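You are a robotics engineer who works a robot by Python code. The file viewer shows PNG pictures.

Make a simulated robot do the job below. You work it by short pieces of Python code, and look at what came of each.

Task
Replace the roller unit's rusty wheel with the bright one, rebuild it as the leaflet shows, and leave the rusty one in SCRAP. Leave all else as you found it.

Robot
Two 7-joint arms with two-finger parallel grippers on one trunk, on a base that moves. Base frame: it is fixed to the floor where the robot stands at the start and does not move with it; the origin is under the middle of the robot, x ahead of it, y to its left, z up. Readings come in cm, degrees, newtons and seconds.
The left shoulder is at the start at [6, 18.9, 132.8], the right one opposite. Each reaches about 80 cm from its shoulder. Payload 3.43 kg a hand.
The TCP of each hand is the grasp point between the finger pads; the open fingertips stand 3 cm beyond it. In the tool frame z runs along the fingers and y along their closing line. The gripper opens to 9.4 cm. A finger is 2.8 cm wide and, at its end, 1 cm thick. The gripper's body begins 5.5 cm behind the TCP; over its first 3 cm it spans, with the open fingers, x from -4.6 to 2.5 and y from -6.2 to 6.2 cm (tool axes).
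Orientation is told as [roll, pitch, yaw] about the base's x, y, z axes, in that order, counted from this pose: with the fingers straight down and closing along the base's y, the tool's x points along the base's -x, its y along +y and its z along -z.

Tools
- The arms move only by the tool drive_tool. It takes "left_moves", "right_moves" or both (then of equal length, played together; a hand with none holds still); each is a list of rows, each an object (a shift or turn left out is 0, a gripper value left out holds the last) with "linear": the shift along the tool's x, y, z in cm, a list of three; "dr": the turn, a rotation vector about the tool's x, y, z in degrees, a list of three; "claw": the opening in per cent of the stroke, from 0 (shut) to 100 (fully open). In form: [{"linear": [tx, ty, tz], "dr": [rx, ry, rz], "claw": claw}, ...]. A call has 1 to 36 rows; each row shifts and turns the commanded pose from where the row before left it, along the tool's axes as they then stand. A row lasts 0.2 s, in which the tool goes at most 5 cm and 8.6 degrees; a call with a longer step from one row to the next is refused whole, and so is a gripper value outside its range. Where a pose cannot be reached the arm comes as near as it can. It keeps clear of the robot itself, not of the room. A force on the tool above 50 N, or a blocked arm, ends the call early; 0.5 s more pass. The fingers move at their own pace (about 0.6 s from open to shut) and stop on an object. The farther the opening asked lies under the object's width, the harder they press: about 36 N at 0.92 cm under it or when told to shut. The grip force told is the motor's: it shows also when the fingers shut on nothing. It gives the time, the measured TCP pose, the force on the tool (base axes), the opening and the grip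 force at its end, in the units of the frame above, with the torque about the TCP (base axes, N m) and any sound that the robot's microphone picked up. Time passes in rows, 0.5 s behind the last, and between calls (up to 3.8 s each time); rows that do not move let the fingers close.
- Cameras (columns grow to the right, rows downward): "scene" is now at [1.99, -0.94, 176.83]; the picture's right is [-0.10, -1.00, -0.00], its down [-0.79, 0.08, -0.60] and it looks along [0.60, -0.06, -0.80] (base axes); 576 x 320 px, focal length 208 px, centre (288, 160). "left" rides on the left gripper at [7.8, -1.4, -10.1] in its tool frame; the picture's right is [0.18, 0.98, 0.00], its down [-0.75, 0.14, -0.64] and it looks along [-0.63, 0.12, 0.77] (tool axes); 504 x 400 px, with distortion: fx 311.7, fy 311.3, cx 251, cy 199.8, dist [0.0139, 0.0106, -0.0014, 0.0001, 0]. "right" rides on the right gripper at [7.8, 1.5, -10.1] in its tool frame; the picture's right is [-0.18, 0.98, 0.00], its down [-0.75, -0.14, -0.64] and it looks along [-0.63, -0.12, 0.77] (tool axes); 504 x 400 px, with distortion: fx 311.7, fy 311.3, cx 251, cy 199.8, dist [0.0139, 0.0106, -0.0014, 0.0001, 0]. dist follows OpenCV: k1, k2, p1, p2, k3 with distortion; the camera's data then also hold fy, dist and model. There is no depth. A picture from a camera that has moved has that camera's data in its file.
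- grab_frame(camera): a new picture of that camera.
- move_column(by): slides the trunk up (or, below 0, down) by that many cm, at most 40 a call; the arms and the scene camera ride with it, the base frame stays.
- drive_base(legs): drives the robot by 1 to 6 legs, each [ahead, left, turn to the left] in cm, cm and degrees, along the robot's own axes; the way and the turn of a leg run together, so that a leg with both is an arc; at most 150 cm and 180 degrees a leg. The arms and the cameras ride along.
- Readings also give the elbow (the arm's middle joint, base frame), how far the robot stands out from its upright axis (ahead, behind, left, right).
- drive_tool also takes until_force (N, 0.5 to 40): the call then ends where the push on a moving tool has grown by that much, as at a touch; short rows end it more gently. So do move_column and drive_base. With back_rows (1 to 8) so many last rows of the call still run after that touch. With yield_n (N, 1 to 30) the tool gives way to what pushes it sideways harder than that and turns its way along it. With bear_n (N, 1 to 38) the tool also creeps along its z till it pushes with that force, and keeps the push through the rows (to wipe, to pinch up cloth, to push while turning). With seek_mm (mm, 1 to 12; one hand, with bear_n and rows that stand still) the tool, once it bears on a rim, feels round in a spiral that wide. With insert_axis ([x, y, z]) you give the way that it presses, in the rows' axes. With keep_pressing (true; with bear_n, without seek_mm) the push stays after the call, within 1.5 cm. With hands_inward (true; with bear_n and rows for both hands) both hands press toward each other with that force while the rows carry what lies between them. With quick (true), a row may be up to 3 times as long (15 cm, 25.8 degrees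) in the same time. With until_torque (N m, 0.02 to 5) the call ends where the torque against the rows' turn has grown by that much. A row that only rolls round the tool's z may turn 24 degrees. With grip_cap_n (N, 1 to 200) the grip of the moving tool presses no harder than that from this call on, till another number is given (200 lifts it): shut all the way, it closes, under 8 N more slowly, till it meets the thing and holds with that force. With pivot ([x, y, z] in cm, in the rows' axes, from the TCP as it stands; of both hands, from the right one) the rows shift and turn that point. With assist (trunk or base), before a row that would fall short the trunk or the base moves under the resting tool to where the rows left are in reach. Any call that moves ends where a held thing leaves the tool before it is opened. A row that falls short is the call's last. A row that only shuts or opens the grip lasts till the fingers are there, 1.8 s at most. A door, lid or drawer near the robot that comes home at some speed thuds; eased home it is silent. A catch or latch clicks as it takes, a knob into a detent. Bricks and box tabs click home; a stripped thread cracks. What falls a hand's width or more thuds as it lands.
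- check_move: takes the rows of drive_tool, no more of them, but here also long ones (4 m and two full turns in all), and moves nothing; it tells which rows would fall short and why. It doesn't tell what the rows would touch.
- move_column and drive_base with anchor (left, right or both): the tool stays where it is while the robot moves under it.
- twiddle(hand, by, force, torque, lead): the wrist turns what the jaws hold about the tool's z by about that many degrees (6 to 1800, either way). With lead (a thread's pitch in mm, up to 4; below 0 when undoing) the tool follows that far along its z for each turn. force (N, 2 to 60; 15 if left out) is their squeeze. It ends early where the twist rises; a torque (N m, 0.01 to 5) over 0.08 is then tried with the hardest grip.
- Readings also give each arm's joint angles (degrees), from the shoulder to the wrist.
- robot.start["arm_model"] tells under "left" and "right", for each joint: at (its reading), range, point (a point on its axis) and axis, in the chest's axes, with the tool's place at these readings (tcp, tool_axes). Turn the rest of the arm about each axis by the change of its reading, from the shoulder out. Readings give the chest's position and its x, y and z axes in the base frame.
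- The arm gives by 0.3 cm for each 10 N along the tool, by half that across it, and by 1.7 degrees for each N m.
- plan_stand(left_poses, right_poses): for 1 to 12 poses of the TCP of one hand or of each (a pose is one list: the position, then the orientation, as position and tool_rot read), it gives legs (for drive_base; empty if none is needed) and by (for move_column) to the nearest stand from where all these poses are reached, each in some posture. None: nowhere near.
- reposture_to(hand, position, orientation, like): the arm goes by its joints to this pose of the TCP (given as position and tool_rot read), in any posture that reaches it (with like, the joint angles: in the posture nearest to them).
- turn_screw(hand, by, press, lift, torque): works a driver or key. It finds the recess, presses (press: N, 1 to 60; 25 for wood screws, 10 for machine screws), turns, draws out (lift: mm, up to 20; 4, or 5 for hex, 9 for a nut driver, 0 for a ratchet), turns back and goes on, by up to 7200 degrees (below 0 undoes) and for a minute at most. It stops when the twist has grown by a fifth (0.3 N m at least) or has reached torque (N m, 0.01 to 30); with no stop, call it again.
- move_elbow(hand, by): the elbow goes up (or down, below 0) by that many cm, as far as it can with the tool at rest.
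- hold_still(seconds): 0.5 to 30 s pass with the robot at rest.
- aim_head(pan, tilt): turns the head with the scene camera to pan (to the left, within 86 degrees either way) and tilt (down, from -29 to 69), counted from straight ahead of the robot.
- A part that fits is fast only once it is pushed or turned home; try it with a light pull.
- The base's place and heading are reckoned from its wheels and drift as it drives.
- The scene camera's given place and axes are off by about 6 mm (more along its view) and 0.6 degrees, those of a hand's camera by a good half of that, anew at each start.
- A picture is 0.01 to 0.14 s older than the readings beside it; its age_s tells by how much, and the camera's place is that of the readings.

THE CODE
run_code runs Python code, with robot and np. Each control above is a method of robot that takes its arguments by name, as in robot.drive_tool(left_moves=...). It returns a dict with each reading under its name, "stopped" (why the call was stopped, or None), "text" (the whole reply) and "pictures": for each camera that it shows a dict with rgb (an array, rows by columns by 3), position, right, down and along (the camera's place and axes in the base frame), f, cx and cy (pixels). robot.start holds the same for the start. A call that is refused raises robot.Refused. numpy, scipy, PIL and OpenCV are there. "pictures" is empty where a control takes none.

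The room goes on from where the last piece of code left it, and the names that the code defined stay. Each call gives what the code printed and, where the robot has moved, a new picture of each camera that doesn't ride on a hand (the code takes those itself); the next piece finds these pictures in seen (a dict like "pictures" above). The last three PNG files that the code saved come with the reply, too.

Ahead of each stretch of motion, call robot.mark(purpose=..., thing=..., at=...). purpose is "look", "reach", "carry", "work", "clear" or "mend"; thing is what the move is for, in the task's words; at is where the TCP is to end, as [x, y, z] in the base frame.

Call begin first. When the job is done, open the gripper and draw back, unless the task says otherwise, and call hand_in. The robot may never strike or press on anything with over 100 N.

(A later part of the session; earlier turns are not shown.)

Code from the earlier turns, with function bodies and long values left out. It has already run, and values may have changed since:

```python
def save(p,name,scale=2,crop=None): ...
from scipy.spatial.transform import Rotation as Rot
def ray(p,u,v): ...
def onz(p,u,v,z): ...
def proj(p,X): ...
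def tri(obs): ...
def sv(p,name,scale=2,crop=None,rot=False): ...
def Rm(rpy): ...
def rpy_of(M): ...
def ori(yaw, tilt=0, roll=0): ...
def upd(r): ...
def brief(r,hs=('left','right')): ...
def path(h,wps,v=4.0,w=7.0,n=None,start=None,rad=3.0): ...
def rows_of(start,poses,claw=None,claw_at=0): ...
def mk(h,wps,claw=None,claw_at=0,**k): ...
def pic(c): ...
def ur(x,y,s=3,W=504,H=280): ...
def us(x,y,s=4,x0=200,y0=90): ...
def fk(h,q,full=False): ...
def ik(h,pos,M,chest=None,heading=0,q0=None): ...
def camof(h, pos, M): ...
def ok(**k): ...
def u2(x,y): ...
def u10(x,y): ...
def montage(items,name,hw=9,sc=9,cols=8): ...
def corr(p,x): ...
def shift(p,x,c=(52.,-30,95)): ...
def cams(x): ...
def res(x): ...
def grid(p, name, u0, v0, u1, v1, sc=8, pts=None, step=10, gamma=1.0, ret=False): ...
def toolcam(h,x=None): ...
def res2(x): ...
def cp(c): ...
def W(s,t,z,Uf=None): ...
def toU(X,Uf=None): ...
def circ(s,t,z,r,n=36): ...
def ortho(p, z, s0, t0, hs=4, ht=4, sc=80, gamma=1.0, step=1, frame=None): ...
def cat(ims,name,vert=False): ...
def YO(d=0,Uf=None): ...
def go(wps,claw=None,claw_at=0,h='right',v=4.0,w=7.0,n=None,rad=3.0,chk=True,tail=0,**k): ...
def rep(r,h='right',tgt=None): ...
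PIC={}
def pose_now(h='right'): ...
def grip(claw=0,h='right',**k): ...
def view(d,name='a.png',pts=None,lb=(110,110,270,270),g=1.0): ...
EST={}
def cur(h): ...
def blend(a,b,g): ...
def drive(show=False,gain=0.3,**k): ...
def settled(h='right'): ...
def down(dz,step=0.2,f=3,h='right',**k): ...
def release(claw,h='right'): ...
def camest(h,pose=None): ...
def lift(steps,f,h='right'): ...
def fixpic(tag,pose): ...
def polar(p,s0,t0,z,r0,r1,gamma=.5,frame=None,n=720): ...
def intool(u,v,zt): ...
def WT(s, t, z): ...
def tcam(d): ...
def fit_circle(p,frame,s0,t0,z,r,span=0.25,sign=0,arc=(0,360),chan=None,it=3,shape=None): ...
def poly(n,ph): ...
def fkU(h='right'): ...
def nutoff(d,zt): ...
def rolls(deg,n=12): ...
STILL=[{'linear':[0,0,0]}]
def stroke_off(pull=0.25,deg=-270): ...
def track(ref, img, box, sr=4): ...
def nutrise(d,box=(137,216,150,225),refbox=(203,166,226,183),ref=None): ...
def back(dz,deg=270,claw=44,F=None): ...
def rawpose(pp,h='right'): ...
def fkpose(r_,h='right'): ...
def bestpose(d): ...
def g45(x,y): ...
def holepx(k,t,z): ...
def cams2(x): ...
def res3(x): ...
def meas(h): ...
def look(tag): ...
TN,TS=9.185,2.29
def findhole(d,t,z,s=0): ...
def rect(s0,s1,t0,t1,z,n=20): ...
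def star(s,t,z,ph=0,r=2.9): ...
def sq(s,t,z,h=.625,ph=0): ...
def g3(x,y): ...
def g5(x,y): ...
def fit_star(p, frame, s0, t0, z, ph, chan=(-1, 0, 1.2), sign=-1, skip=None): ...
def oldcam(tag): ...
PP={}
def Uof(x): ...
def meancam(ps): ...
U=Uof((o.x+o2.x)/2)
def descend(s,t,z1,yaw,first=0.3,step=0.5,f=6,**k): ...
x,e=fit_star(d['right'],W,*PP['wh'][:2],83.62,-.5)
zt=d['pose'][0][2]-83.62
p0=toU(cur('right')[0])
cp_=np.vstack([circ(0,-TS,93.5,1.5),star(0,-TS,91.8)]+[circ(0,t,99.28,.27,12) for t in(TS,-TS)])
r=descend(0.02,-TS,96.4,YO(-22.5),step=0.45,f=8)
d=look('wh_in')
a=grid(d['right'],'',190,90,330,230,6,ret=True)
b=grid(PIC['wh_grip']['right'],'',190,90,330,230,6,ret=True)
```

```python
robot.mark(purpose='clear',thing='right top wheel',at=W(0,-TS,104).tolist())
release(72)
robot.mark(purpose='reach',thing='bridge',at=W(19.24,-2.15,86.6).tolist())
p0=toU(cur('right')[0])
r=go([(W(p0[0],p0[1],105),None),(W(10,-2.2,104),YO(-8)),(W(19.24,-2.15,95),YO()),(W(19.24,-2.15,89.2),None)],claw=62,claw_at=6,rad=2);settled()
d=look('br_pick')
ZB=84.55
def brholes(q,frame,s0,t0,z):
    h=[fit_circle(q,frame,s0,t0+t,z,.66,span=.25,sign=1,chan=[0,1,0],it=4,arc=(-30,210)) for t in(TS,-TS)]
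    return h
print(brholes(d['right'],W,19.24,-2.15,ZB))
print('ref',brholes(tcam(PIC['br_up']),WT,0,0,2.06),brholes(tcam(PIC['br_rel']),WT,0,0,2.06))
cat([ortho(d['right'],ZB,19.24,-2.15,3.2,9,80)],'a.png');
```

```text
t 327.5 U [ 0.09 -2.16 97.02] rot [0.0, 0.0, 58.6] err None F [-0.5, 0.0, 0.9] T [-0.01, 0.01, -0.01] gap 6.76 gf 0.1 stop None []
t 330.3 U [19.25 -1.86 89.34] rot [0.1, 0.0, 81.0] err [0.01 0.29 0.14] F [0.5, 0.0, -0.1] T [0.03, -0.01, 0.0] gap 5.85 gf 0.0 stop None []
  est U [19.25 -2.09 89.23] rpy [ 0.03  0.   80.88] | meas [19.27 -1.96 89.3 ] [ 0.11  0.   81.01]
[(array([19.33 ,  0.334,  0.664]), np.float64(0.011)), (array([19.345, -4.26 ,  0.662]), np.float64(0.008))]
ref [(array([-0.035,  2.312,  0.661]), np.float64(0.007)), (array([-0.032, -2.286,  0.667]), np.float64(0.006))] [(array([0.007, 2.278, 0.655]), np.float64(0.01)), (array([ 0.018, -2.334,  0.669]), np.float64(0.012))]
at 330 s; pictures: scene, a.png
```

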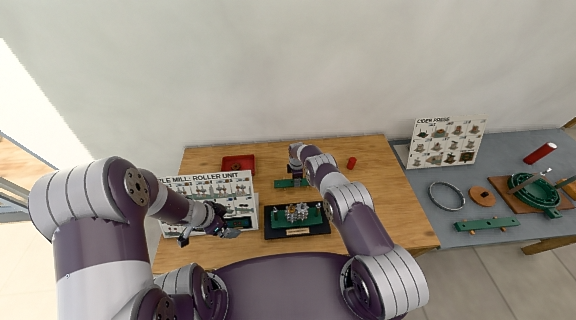

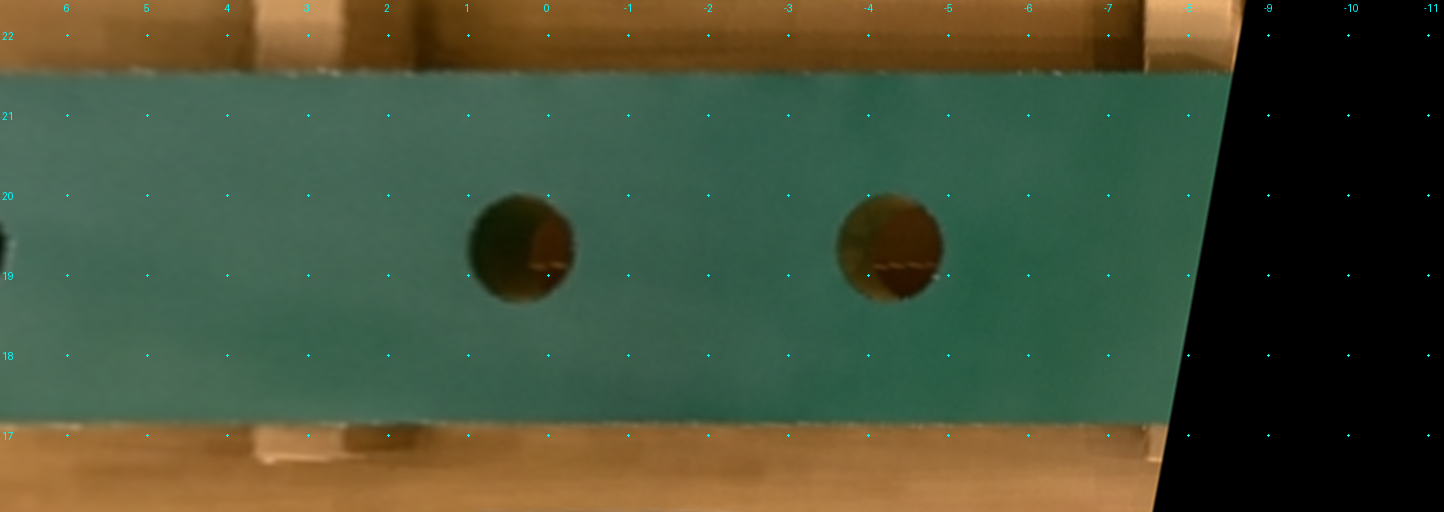

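```python
EST['right']=blend(cur('right'),d['pose'],.9)
r=go([(W(19.34,-1.96,86.62),YO(0.1))],v=1.5);settled()
r=grip(0);d=look('br_g2');assert 4<r['right_finger_gap']<4.7
zb=d['pose'][0][2]-ZB;print(zb,brholes(tcam(d),WT,0,0,zb))
robot.mark(purpose='carry',thing='bridge',at=W(0,0,98.65).tolist())
p0=toU(cur('right')[0])
r=go([(W(p0[0],p0[1],95),None),(W(11,-1,104.6),YO()),(W(0,0,104.6),None),(W(0,0,103.1),None)],rad=1.5,v=3.5);settled()
d=look('br_over');print(brholes(tcam(d),WT,0,0,zb))
plate=np.vstack([rect(-3.95,3.95,-11.4,11.4,85.5,10),rect(-7.1,-4.9,-5.03,5.03,84.09,6)])
a=cat([grid(PIC[k]['right'],'',150,0,400,250,3,proj(PIC[k]['right'],np.vstack([rect(-3.95,3.95,-11.4,11.4,85.5,10),rect(-7.1,-4.9,-5.03,5.03,84.09,6)])) if k=='br_over' else None,ret=True) for k in('br_over','br_up')],None)
b=cat([grid(PIC[k]['left'],'',125,140,255,250,5.75,ret=True) for k in('br_over','br_up')],None);cat([a,b],'a.png',True);
```

```text
t 331.5 U [19.34 -2.16 86.54] rot [0.0, 0.0, 81.0] err [-0.   -0.2  -0.08] F [0.7, 0.1, 0.4] T [0.01, 0.0, -0.05] gap 5.85 gf 0.0 stop None []
  est U [19.32 -2.02 86.59] rpy [-0.    0.01 80.95] | meas [19.28 -2.17 86.52] [-0.    0.03 81.01]
t 332.5 U [19.32 -2.07 86.45] rot [0.0, 0.0, 80.9] err None F [-0.3, -0.2, -0.1] T [0.18, 0.05, -0.02] gap 4.35 gf 35.5 stop None []
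1.9371754339713618 [(array([-0.019,  2.339,  0.659]), np.float64(0.008)), (array([-0.034, -2.263,  0.666]), np.float64(0.012))]
t 335.4 U [  0.    -0.05 103.04] rot [-0.1, 0.0, 80.8] err [ 0.   -0.05 -0.06] F [0.3, -0.6, -3.3] T [-0.01, 0.01, 0.0] gap 4.35 gf 36.3 stop None []
  est U [ -0.01  -0.01 103.06] rpy [-0.02  0.02 80.82] | meas [ -0.02  -0.02 102.95] [-0.06  0.06 80.81]
[(array([-0.023,  2.317,  0.662]), np.float64(0.008)), (array([-0.033, -2.275,  0.665]), np.float64(0.006))]
at 335 s; pictures: scene, a.png
```

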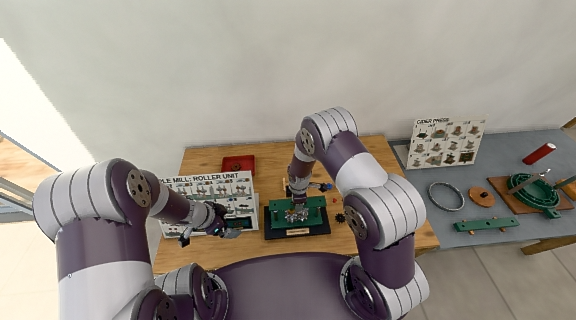

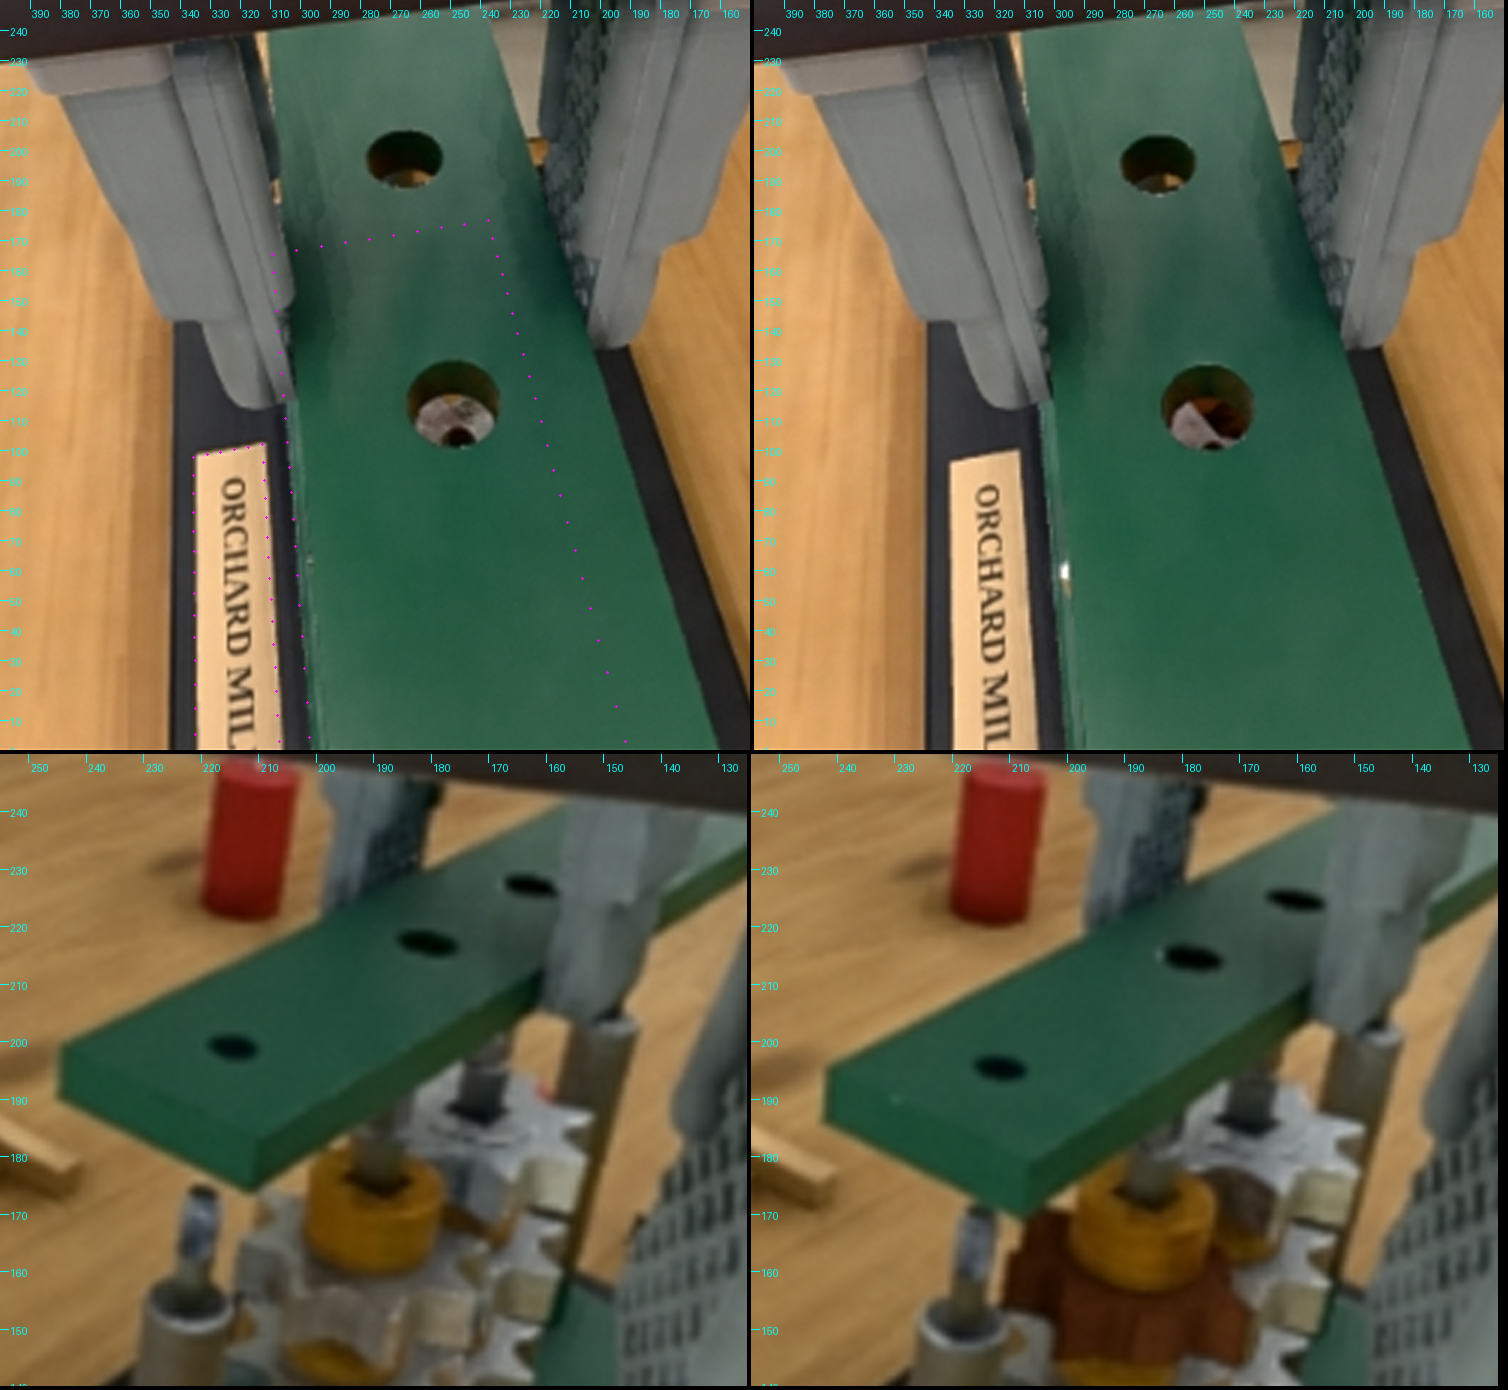

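```python
EST['right']=(W(-0.03,-0.04,102.97),blend(cur('right'),d['pose'],.6)[1])
robot.mark(purpose='work',thing='bridge',at=W(0,0,98.6).tolist())
r=descend(0.02,0,101.15,YO(-0.15),step=0.4,f=6)
d=look('br_in1')
a=grid(d['right'],'',200,80,320,230,6,ret=True);b=grid(d['left'],'',135,140,255,230,7,ret=True);cat([a,b],'a.png');
print(brholes(tcam(d),WT,0,0,zb))
```

```text
t 337.1 U [ -0.04  -0.   101.16] rot [0.0, 0.2, 80.4] err [-0.06 -0.    0.01] F [0.2, 0.5, -3.8] T [0.0, 0.0, 0.01] gap 4.35 gf 35.9 stop None []
  est U [  0.01   0.01 101.15] rpy [ 0.01  0.05 80.6 ] | meas [ -0.01   0.03 101.15] [ 0.02  0.15 80.44]
[(array([-0.021,  2.328,  0.662]), np.float64(0.006)), (array([-0.029, -2.27 ,  0.664]), np.float64(0.006))]
at 337 s; pictures: scene, a.png
```

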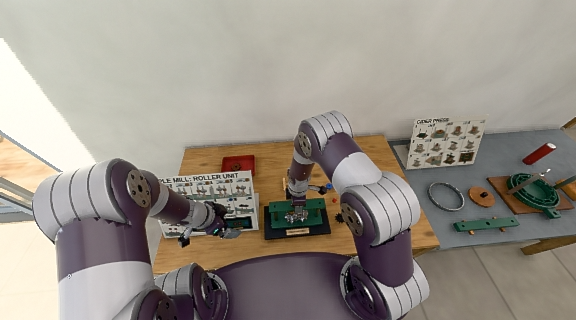

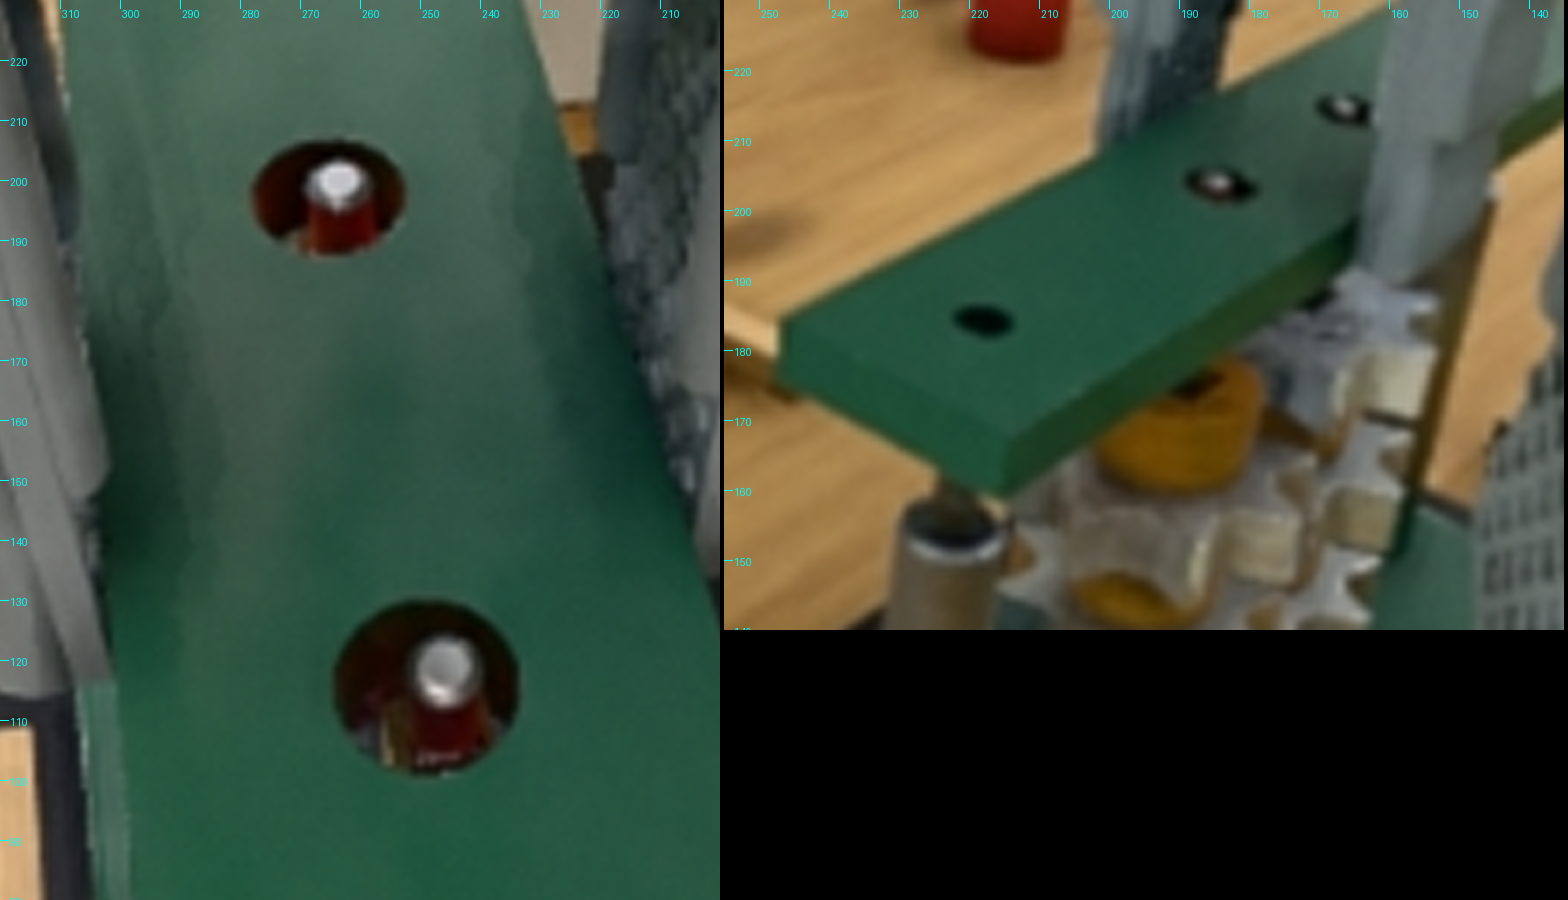

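```python
def pinoff(d,zb):
    q=tcam(d);zp=d['pose'][0][2]-99.25;out=[]
    for t,(h,_) in zip((TS,-TS),brholes(q,WT,0,0,zb)):
        best=None
        for ds in(-.1,0,.1):
            x,e=fit_circle(q,WT,h[0]+ds,h[1]+.05,zp,.25,span=.12,sign=-1,chan=[0,.5,.5],it=3)
            if best is None or e<best[1]:best=(x,e)
        out.append(np.r_[best[0][:2]-h[:2],best[0][2]].round(3))
    return out
print(pinoff(d,zb))
p,M=cur('right');pu=toU(p)
tgt=(W(pu[0]+.08,pu[1]+.07,pu[2]),Rot.from_euler('z',.27,degrees=True).as_matrix()@M)
r=drive(right_moves=rows_of((p,M),[tgt])+STILL);rep(r);settled()
d=look('br_in2');print(pinoff(d,zb))
a=grid(d['right'],'',200,80,320,230,6,ret=True);b=grid(d['left'],'',135,140,255,230,7,ret=True);cat([a,b],'a.png');
```

```text
[array([0.112, 0.138, 0.194]), array([0.141, 0.074, 0.205])]
t 337.9 U [ -0.08   0.1  101.17] rot [0.2, 0.1, 80.8] err None F [0.4, 0.4, -3.7] T [0.0, -0.01, 0.0] gap 4.35 gf 36.3 stop None []
  est U [  0.06   0.09 101.13] rpy [ 0.04  0.07 80.87] | meas [  0.     0.1  101.07] [ 0.11  0.11 80.87]
[array([0.122, 0.042, 0.199]), array([ 0.138, -0.08 ,  0.235])]
at 338 s; pictures: scene, a.png
```

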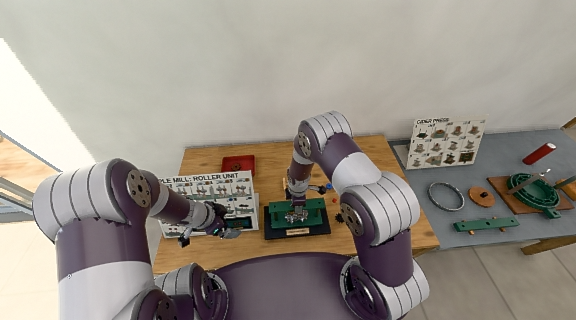

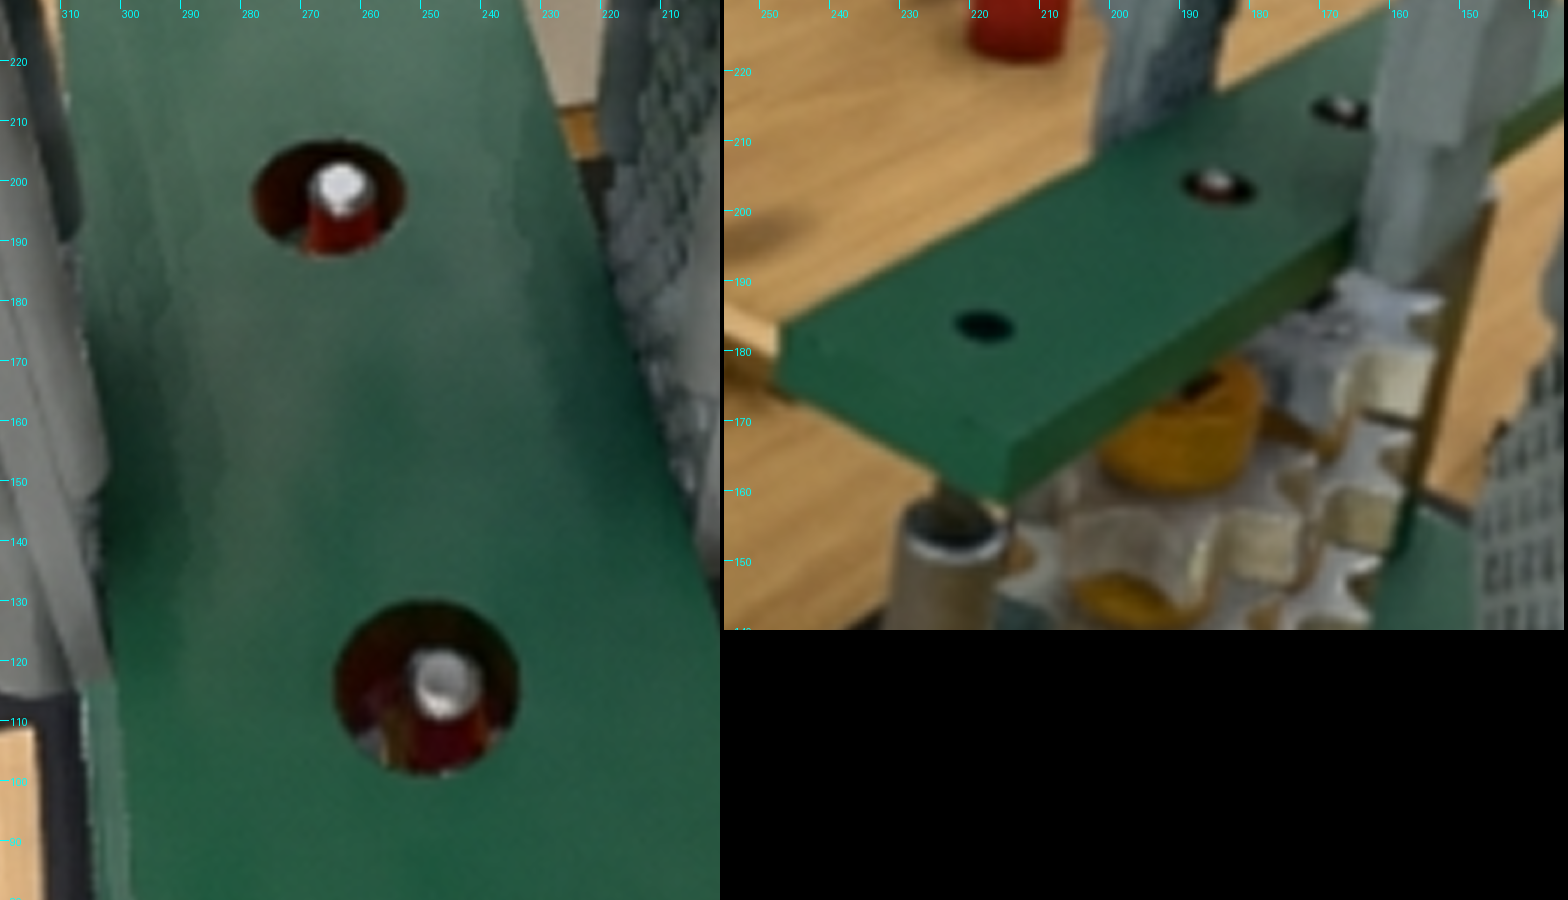

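```python
p,M=cur('right');pu=toU(p)
r=descend(pu[0]+.06,pu[1],98.15,M,first=.15,step=0.25,f=10)
d=look('br_in3')
a=cat([grid(PIC[k]['right'],'',200,80,320,245,4.5,ret=True) for k in('br_in3','br_grip')],None);b=cat([grid(PIC[k]['left'],'',135,125,255,230,5,ret=True) for k in('br_in3','br_grip')],None);cat([a,b],'a.png',True);
```

```text
t 341.4 U [ 0.07  0.07 98.52] rot [0.2, 0.1, 80.8] err [-0.06 -0.02  0.37] F [0.7, 0.0, -3.3] T [-0.01, -0.01, 0.01] gap 4.35 gf 36.5 stop stopped in row 13 (right hand): the force on the tool changed by as much as was asked; the commanded pose now lies on the row's line, as far along as the tool got ["stopped in row 13 (right hand): the force on the tool changed by as much as was asked; the commanded pose now lies on the row's line, as far along as the tool got"]
  est U [ 0.12  0.08 98.49] rpy [ 0.15  0.1  80.85] | meas [ 0.12  0.08 98.49] [ 0.15  0.1  80.85]
at 341 s; pictures: scene, a.png
```

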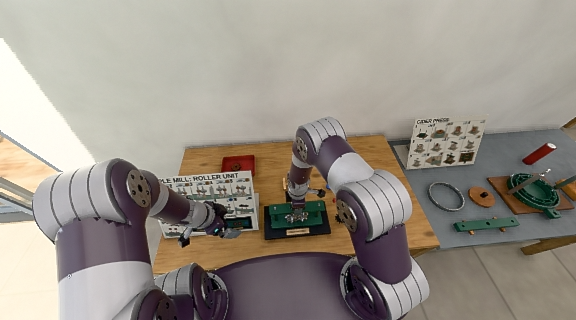

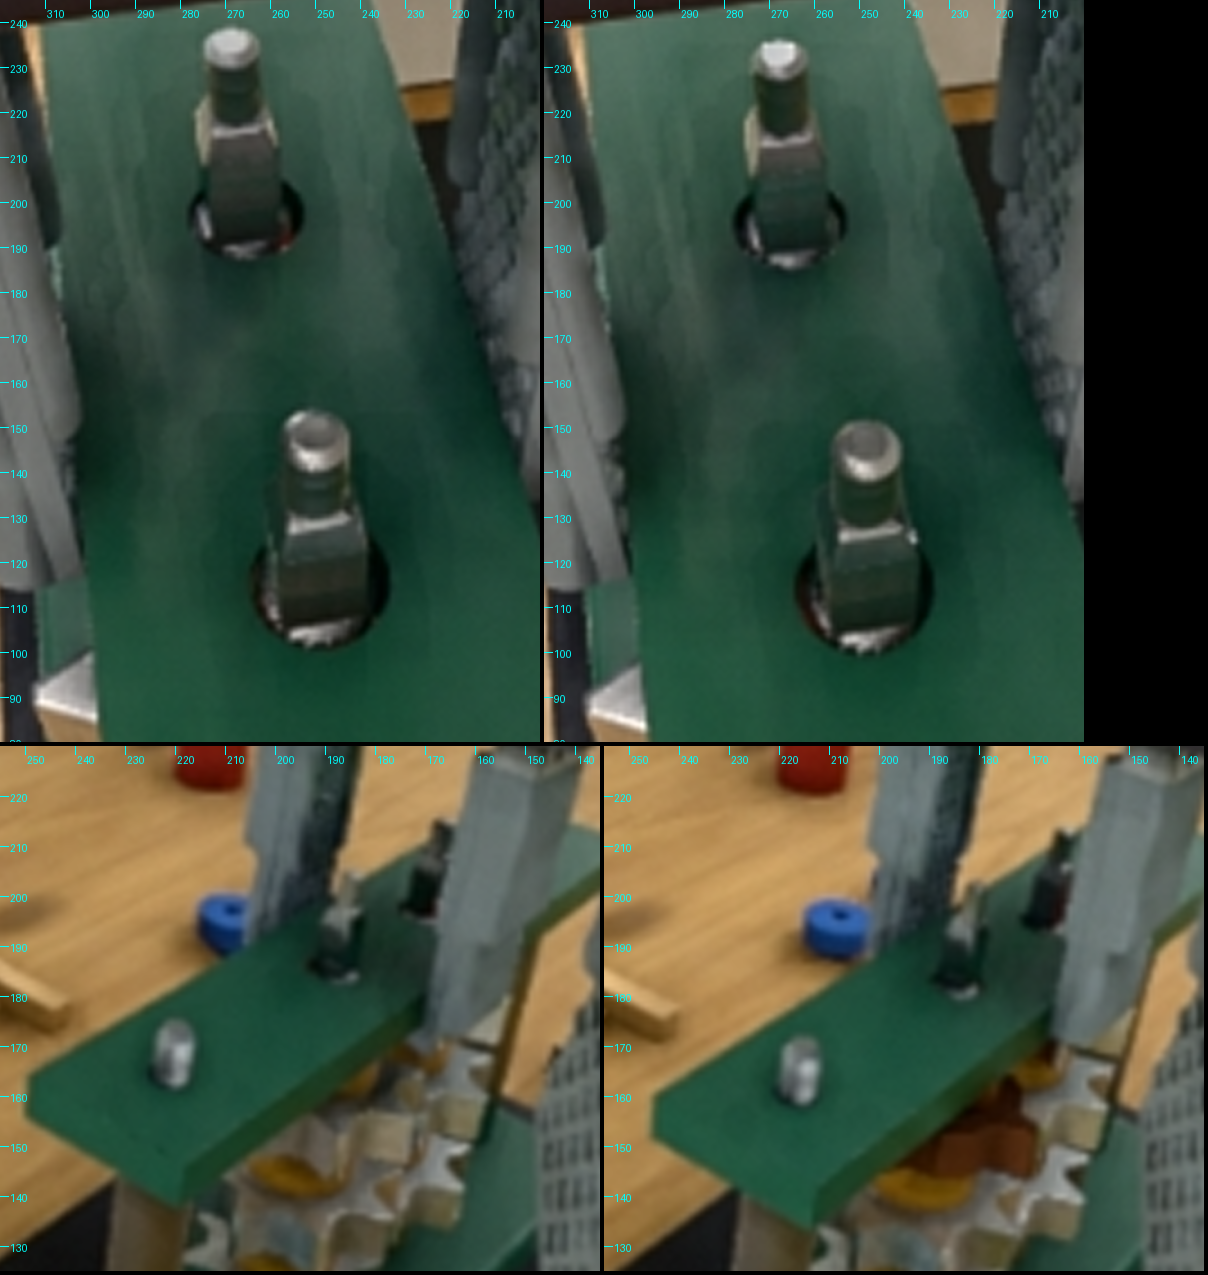

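```python
robot.mark(purpose='clear',thing='bridge',at=W(0,0,104).tolist())
release(60);d=look('br_done')
Uold=dict(U);U=dict(c=W(0.06,0.04,0)[:2],yaw=U['yaw']);U3=dict(U)
robot.mark(purpose='reach',thing='left blue nut',at=W(*PP['nutL'][:2],85.7).tolist())
p0=toU(cur('right')[0])
r=go([(W(p0[0],p0[1],104.7),None),(W(9,-14,104),YO()),(W(*PP['nutL'][:2],94),YO()),(W(*PP['nutL'][:2],88.3),None)],claw=48,claw_at=5,rad=2);settled()
d=look('nutL_pick')
def nutfit(q,frame,s0,t0,z,ph=15):
    x,e=fit_circle(q,frame,s0,t0,z,.42,span=.35,sign=1,chan=[0,0,1],it=4)
    best=min([(fit_circle(q,frame,x[0],x[1],z,1.6,span=.12,sign=-1,chan=[-1,0,1],it=2,shape=poly(12,p_),arc=(10,170))[1],p_) for p_ in np.arange(ph-14,ph+15,2)])
    return x,e,best
x,e,ph=nutfit(d['right'],W,*PP['nutL']);print(x,e,ph)
cat([ortho(d['right'],PP['nutL'][2],16,-22,2.5,5.5,110)],'a.png');
```

```text
t 342.0 U [ 0.09  0.05 98.48] rot [0.2, 0.1, 80.8] err None F [0.1, 0.6, 0.6] T [0.02, 0.02, -0.03] gap 5.68 gf 0.0 stop None []
t 346.0 U [ 16.06 -24.66  88.43] rot [-0.2, -0.2, 80.4] err [-0.01  0.02  0.13] F [0.2, -0.2, 0.1] T [0.0, 0.02, 0.01] gap 4.62 gf 0.2 stop None []
  est U [ 16.07 -24.7   88.33] rpy [-0.06 -0.04 80.71] | meas [ 16.07 -24.73  88.39] [-0.22 -0.14 80.44]
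[ 16.086 -24.641   0.421] 0.011 (np.float64(0.012), np.int64(23))
at 346 s; pictures: scene, a.png
```

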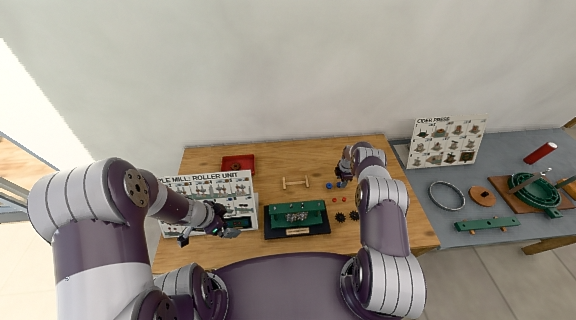

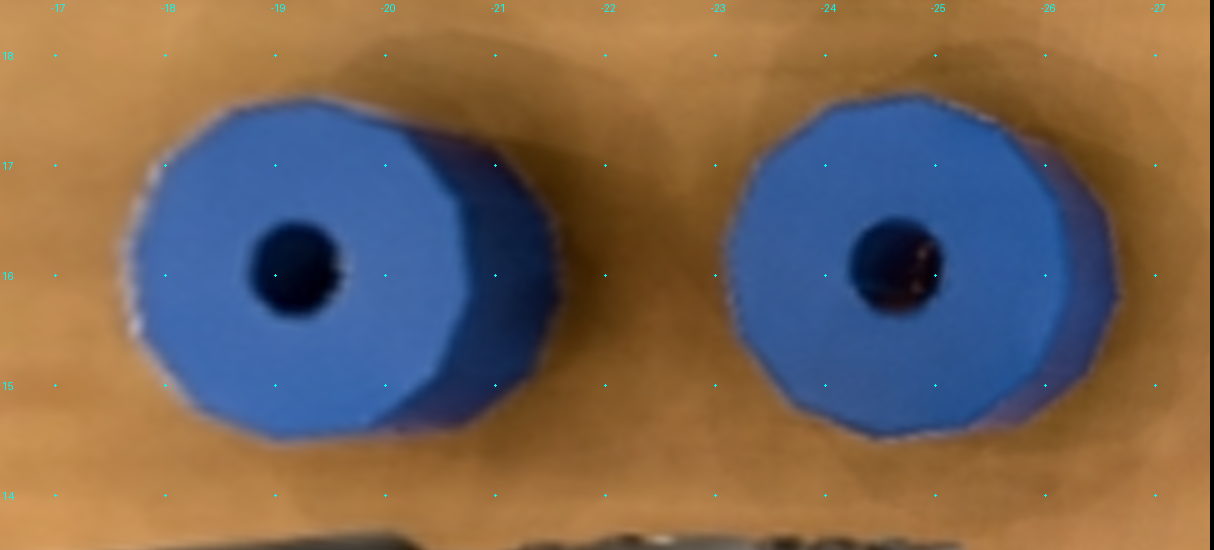

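```python
EST['right']=blend(cur('right'),d['pose'],.8)
r=go([(W(x[0],x[1],85.72),YO(8))],v=1.5);settled()
r=grip(0);d=look('nutL_g2');assert 2.6<r['right_finger_gap']<3.2
zn=d['pose'][0][2]-PP['nutL'][2];print(zn,nutfit(tcam(d),WT,0,0,zn))
robot.mark(purpose='carry',thing='left blue nut',at=W(0,TN,100.7).tolist())
p0=toU(cur('right')[0])
r=go([(W(p0[0],p0[1],94),YO(15)),(W(10,-12,104.6),YO(40)),(W(1,TN-1,104.8),YO(72)),(W(0,TN-.1,104),YO(75)),(W(0,TN-.1,102.3),None)],rad=1.5);settled()
d=look('nutL_over');print(nutfit(tcam(d),WT,0,0,zn))
def unitpts(): return np.vstack([rect(-2.17,2.17,-11.45,11.45,96.58)]+[circ(0,t,96.58,.45,16) for t in(TN,-TN)]+[circ(0,t,97.8,.35,12) for t in(TN,-TN)]+[circ(0,t,99.28,.27,12) for t in(TS,-TS)])
a=grid(d['right'],'',180,40,340,220,5,proj(d['right'],unitpts()),ret=True);b=grid(d['left'],'',175,135,265,215,9,ret=True);cat([a,b],'a.png');
```

```text
t 347.2 U [ 16.06 -24.64  85.63] rot [0.2, 0.0, 89.1] err [-0.02  0.   -0.09] F [0.4, 0.1, 1.0] T [0.0, 0.0, 0.06] gap 4.62 gf 0.1 stop None []
  est U [ 16.08 -24.65  85.7 ] rpy [ 0.06 -0.01 88.92] | meas [ 16.06 -24.68  85.64] [ 0.2  -0.02 89.14]
t 348.1 U [ 16.09 -24.52  85.73] rot [0.1, 0.0, 89.1] err None F [-0.7, 0.4, 0.9] T [0.01, -0.02, 0.0] gap 2.97 gf 36.4 stop None []
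1.8250000040787597 (array([-0.03 ,  0.057,  0.425]), np.float64(0.006), (np.float64(0.013), np.int64(15)))
t 352.2 U [  0.03   9.3  102.16] rot [0.3, -0.1, 155.8] err [ 0.03  0.21 -0.14] F [-0.1, 0.1, -1.0] T [0.0, 0.03, 0.01] gap 2.97 gf 36.2 stop None []
  est U [  0.     9.14 102.25] rpy [  0.08  -0.02 155.84] | meas [  0.     9.25 102.13] [  0.27  -0.08 155.86]
(array([-0.039,  0.053,  0.435]), np.float64(0.012), (np.float64(0.01), np.int64(11)))
at 352 s; pictures: scene, a.png
```

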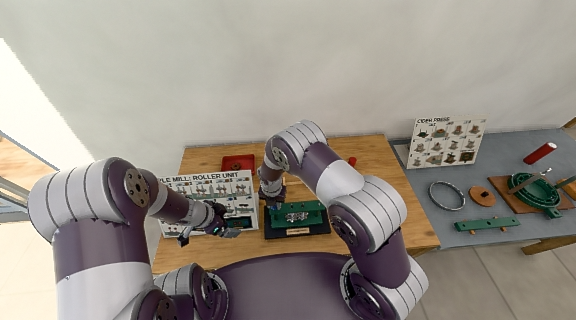

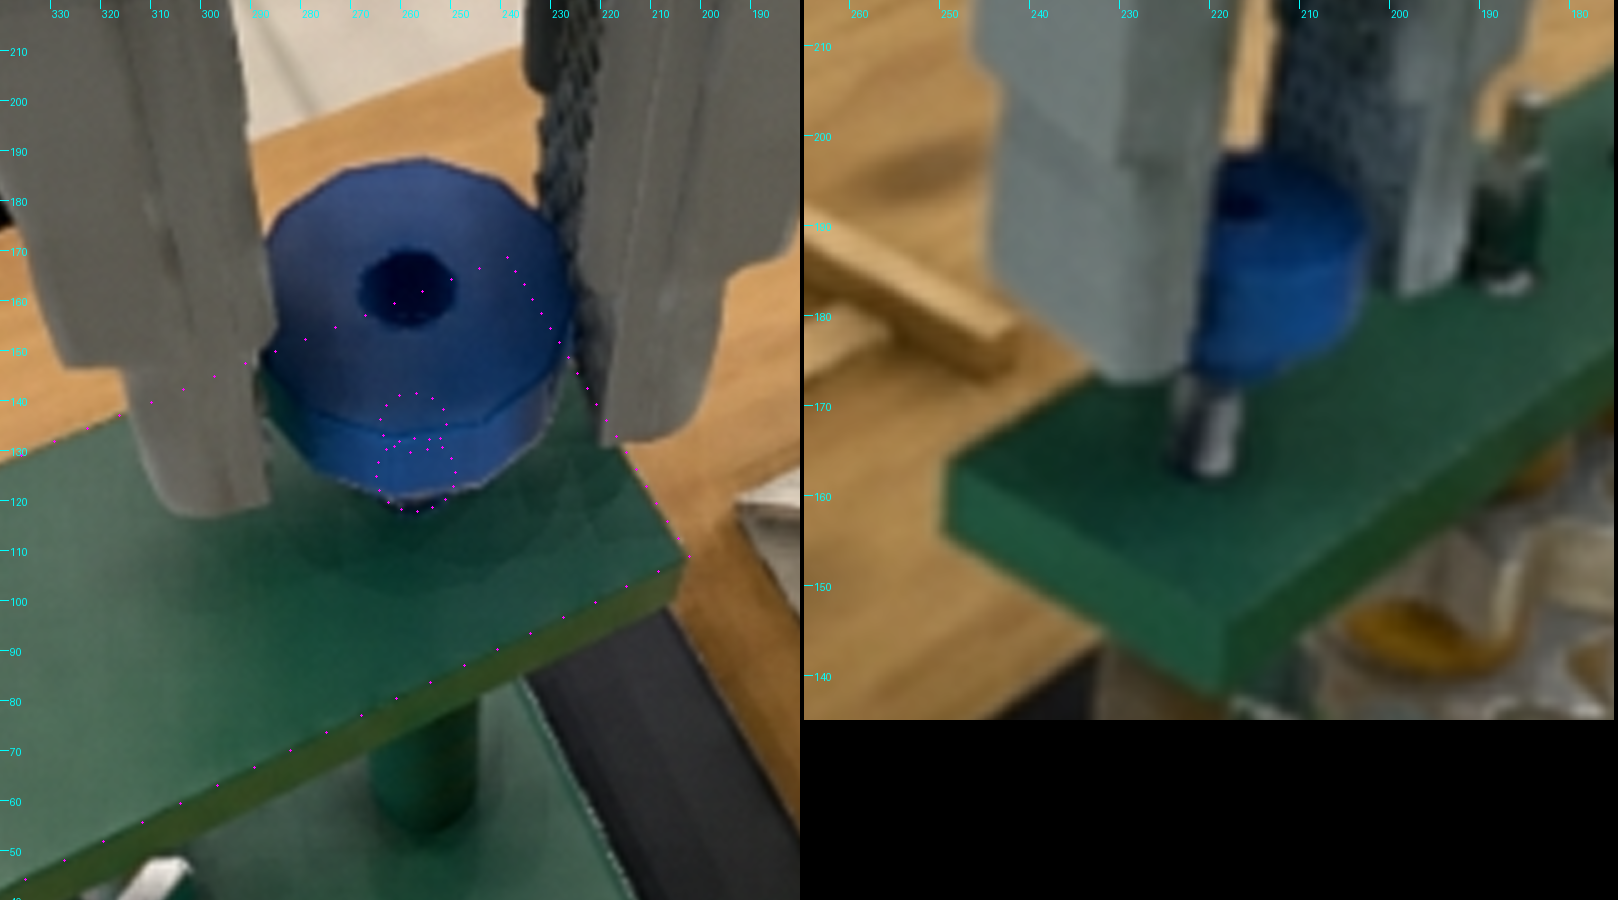

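```python
EST['right']=(W(0,9.25,102.15),blend(cur('right'),d['pose'],.6)[1])
robot.mark(purpose='work',thing='left blue nut',at=W(0,TN,100.2).tolist())
r=descend(0.04,TN+.02,100.2,YO(75),first=.2,step=0.17,f=5)
d=look('nutL_on')
a=grid(d['right'],'',180,40,340,220,5,proj(d['right'],unitpts()),ret=True);b=grid(d['left'],'',175,135,265,215,9,ret=True);cat([a,b],'a.png');
```

```text
t 354.9 U [  0.09   9.34 100.89] rot [0.0, 0.3, 155.8] err [0.05 0.13 0.69] F [0.4, 0.5, -0.8] T [0.01, -0.01, -0.06] gap 2.94 gf 35.4 stop stopped in row 11 (right hand): the force on the tool changed by as much as was asked; the commanded pose now lies on the row's line, as far along as the tool got ["stopped in row 11 (right hand): the force on the tool changed by as much as was asked; the commanded pose now lies on the row's line, as far along as the tool got"]
  est U [  0.05   9.22 100.77] rpy [ -0.11   0.32 155.8 ] | meas [  0.05   9.22 100.77] [ -0.11   0.32 155.8 ]
at 355 s; pictures: scene, a.png
```

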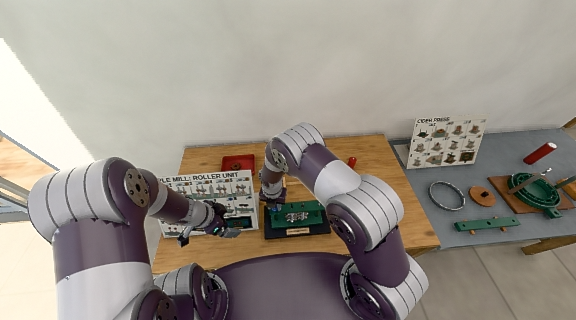

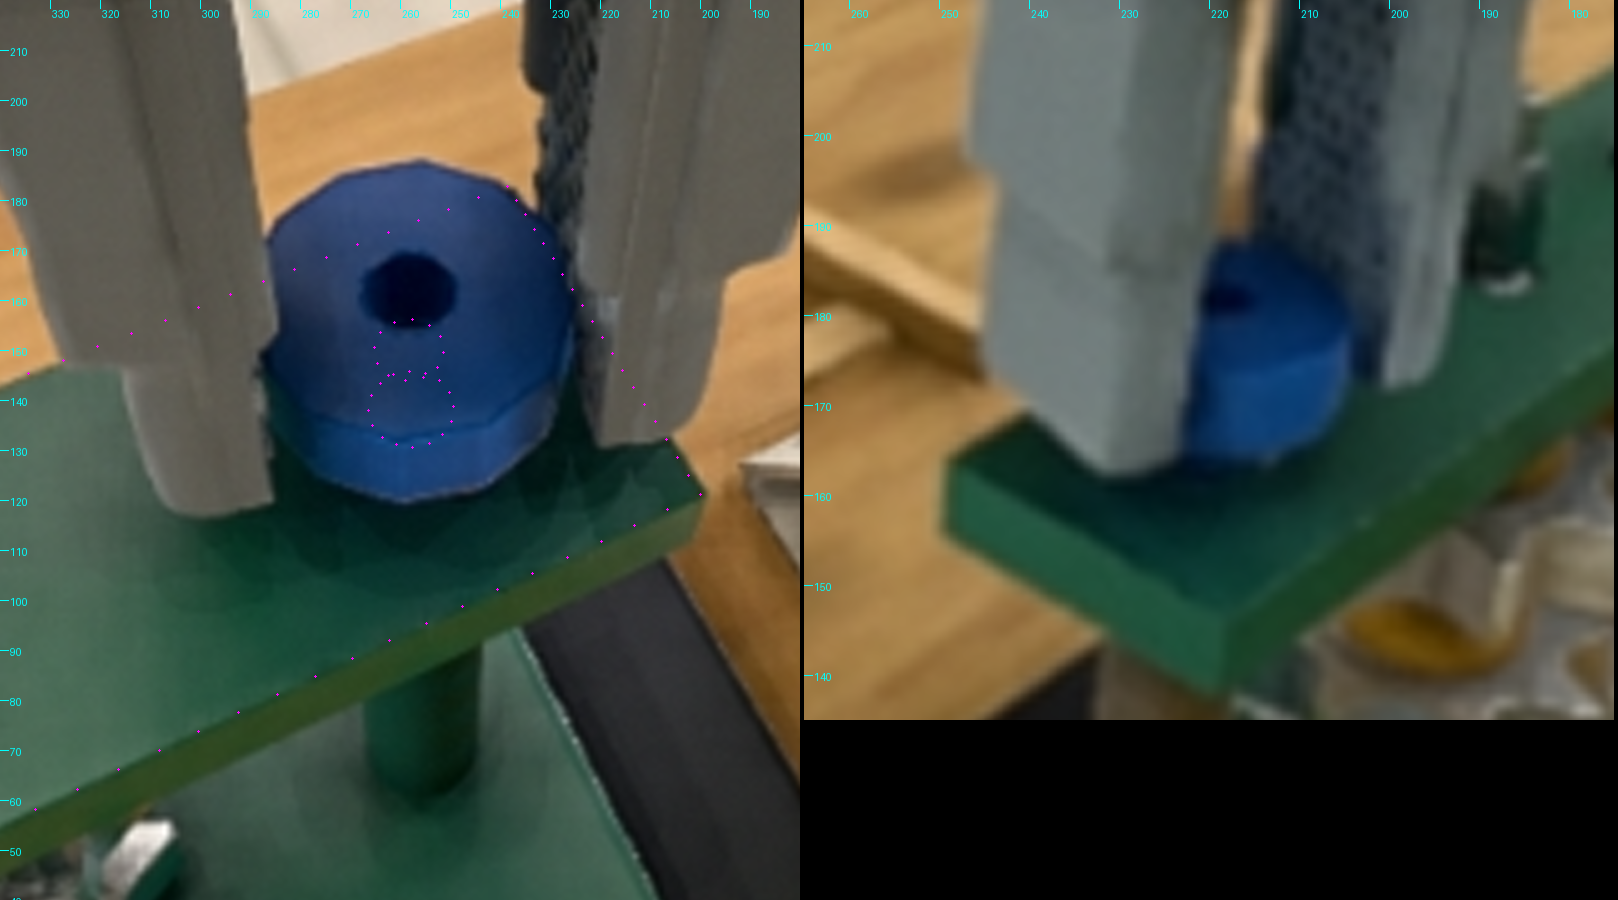

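```python
def stroke_on(push=0.25,deg=270,close=True,tq=0.25,n=12):
    rows=([{'linear':[0,0,0],'claw':0}] if close else [])+[{'linear':[0,0,push]}]+rolls(deg,n)+STILL*2
    r=drive(right_moves=rows,until_torque=tq)
    print('t',r['t'],'U',toU(np.array(r['right_position'])).round(2),r['right_tool_rot'],'Fm',r.get('right_mean force',r['right_ft_force']),'T',r['right_torque'],'gap',r['right_finger_gap'],r['stopped'],[l for l in r['text'].split('\n') if 'heard' in l])
    return r
def nuttop(d,t):
    # height of the nut top, from where its hole lies on the stud's axis
    q=d['right'];x,e=fit_circle(q,W,0,t,d['pose'][0][2]-1.85,.42,span=.35,sign=1,chan=[0,0,1],it=4)
    o_,dd=ray(q,*proj(q,W(x[0],x[1],d['pose'][0][2]-1.85))[0]);c=W(0,t,0)[:2]
    k=((c-o_[:2])@dd[:2])/(dd[:2]@dd[:2]);return round((o_+k*dd)[2],2),x
r=stroke_on(close=False)
d=look('nutL_o1');print(nuttop(d,TN))
a=grid(d['right'],'',180,40,340,220,5,ret=True);b=grid(d['left'],'',175,135,265,215,9,ret=True);cat([a,b],'a.png');
```

```text
t 358.1 U [  0.09   9.14 100.64] [-0.1, 0.0, -114.2] Fm [1.46, 5.73, 1.76] T [0.16, 0.24, -0.02] gap 2.87 None []
(np.float64(98.75), array([0.075, 9.201, 0.446]))
at 358 s; pictures: scene, a.png
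```

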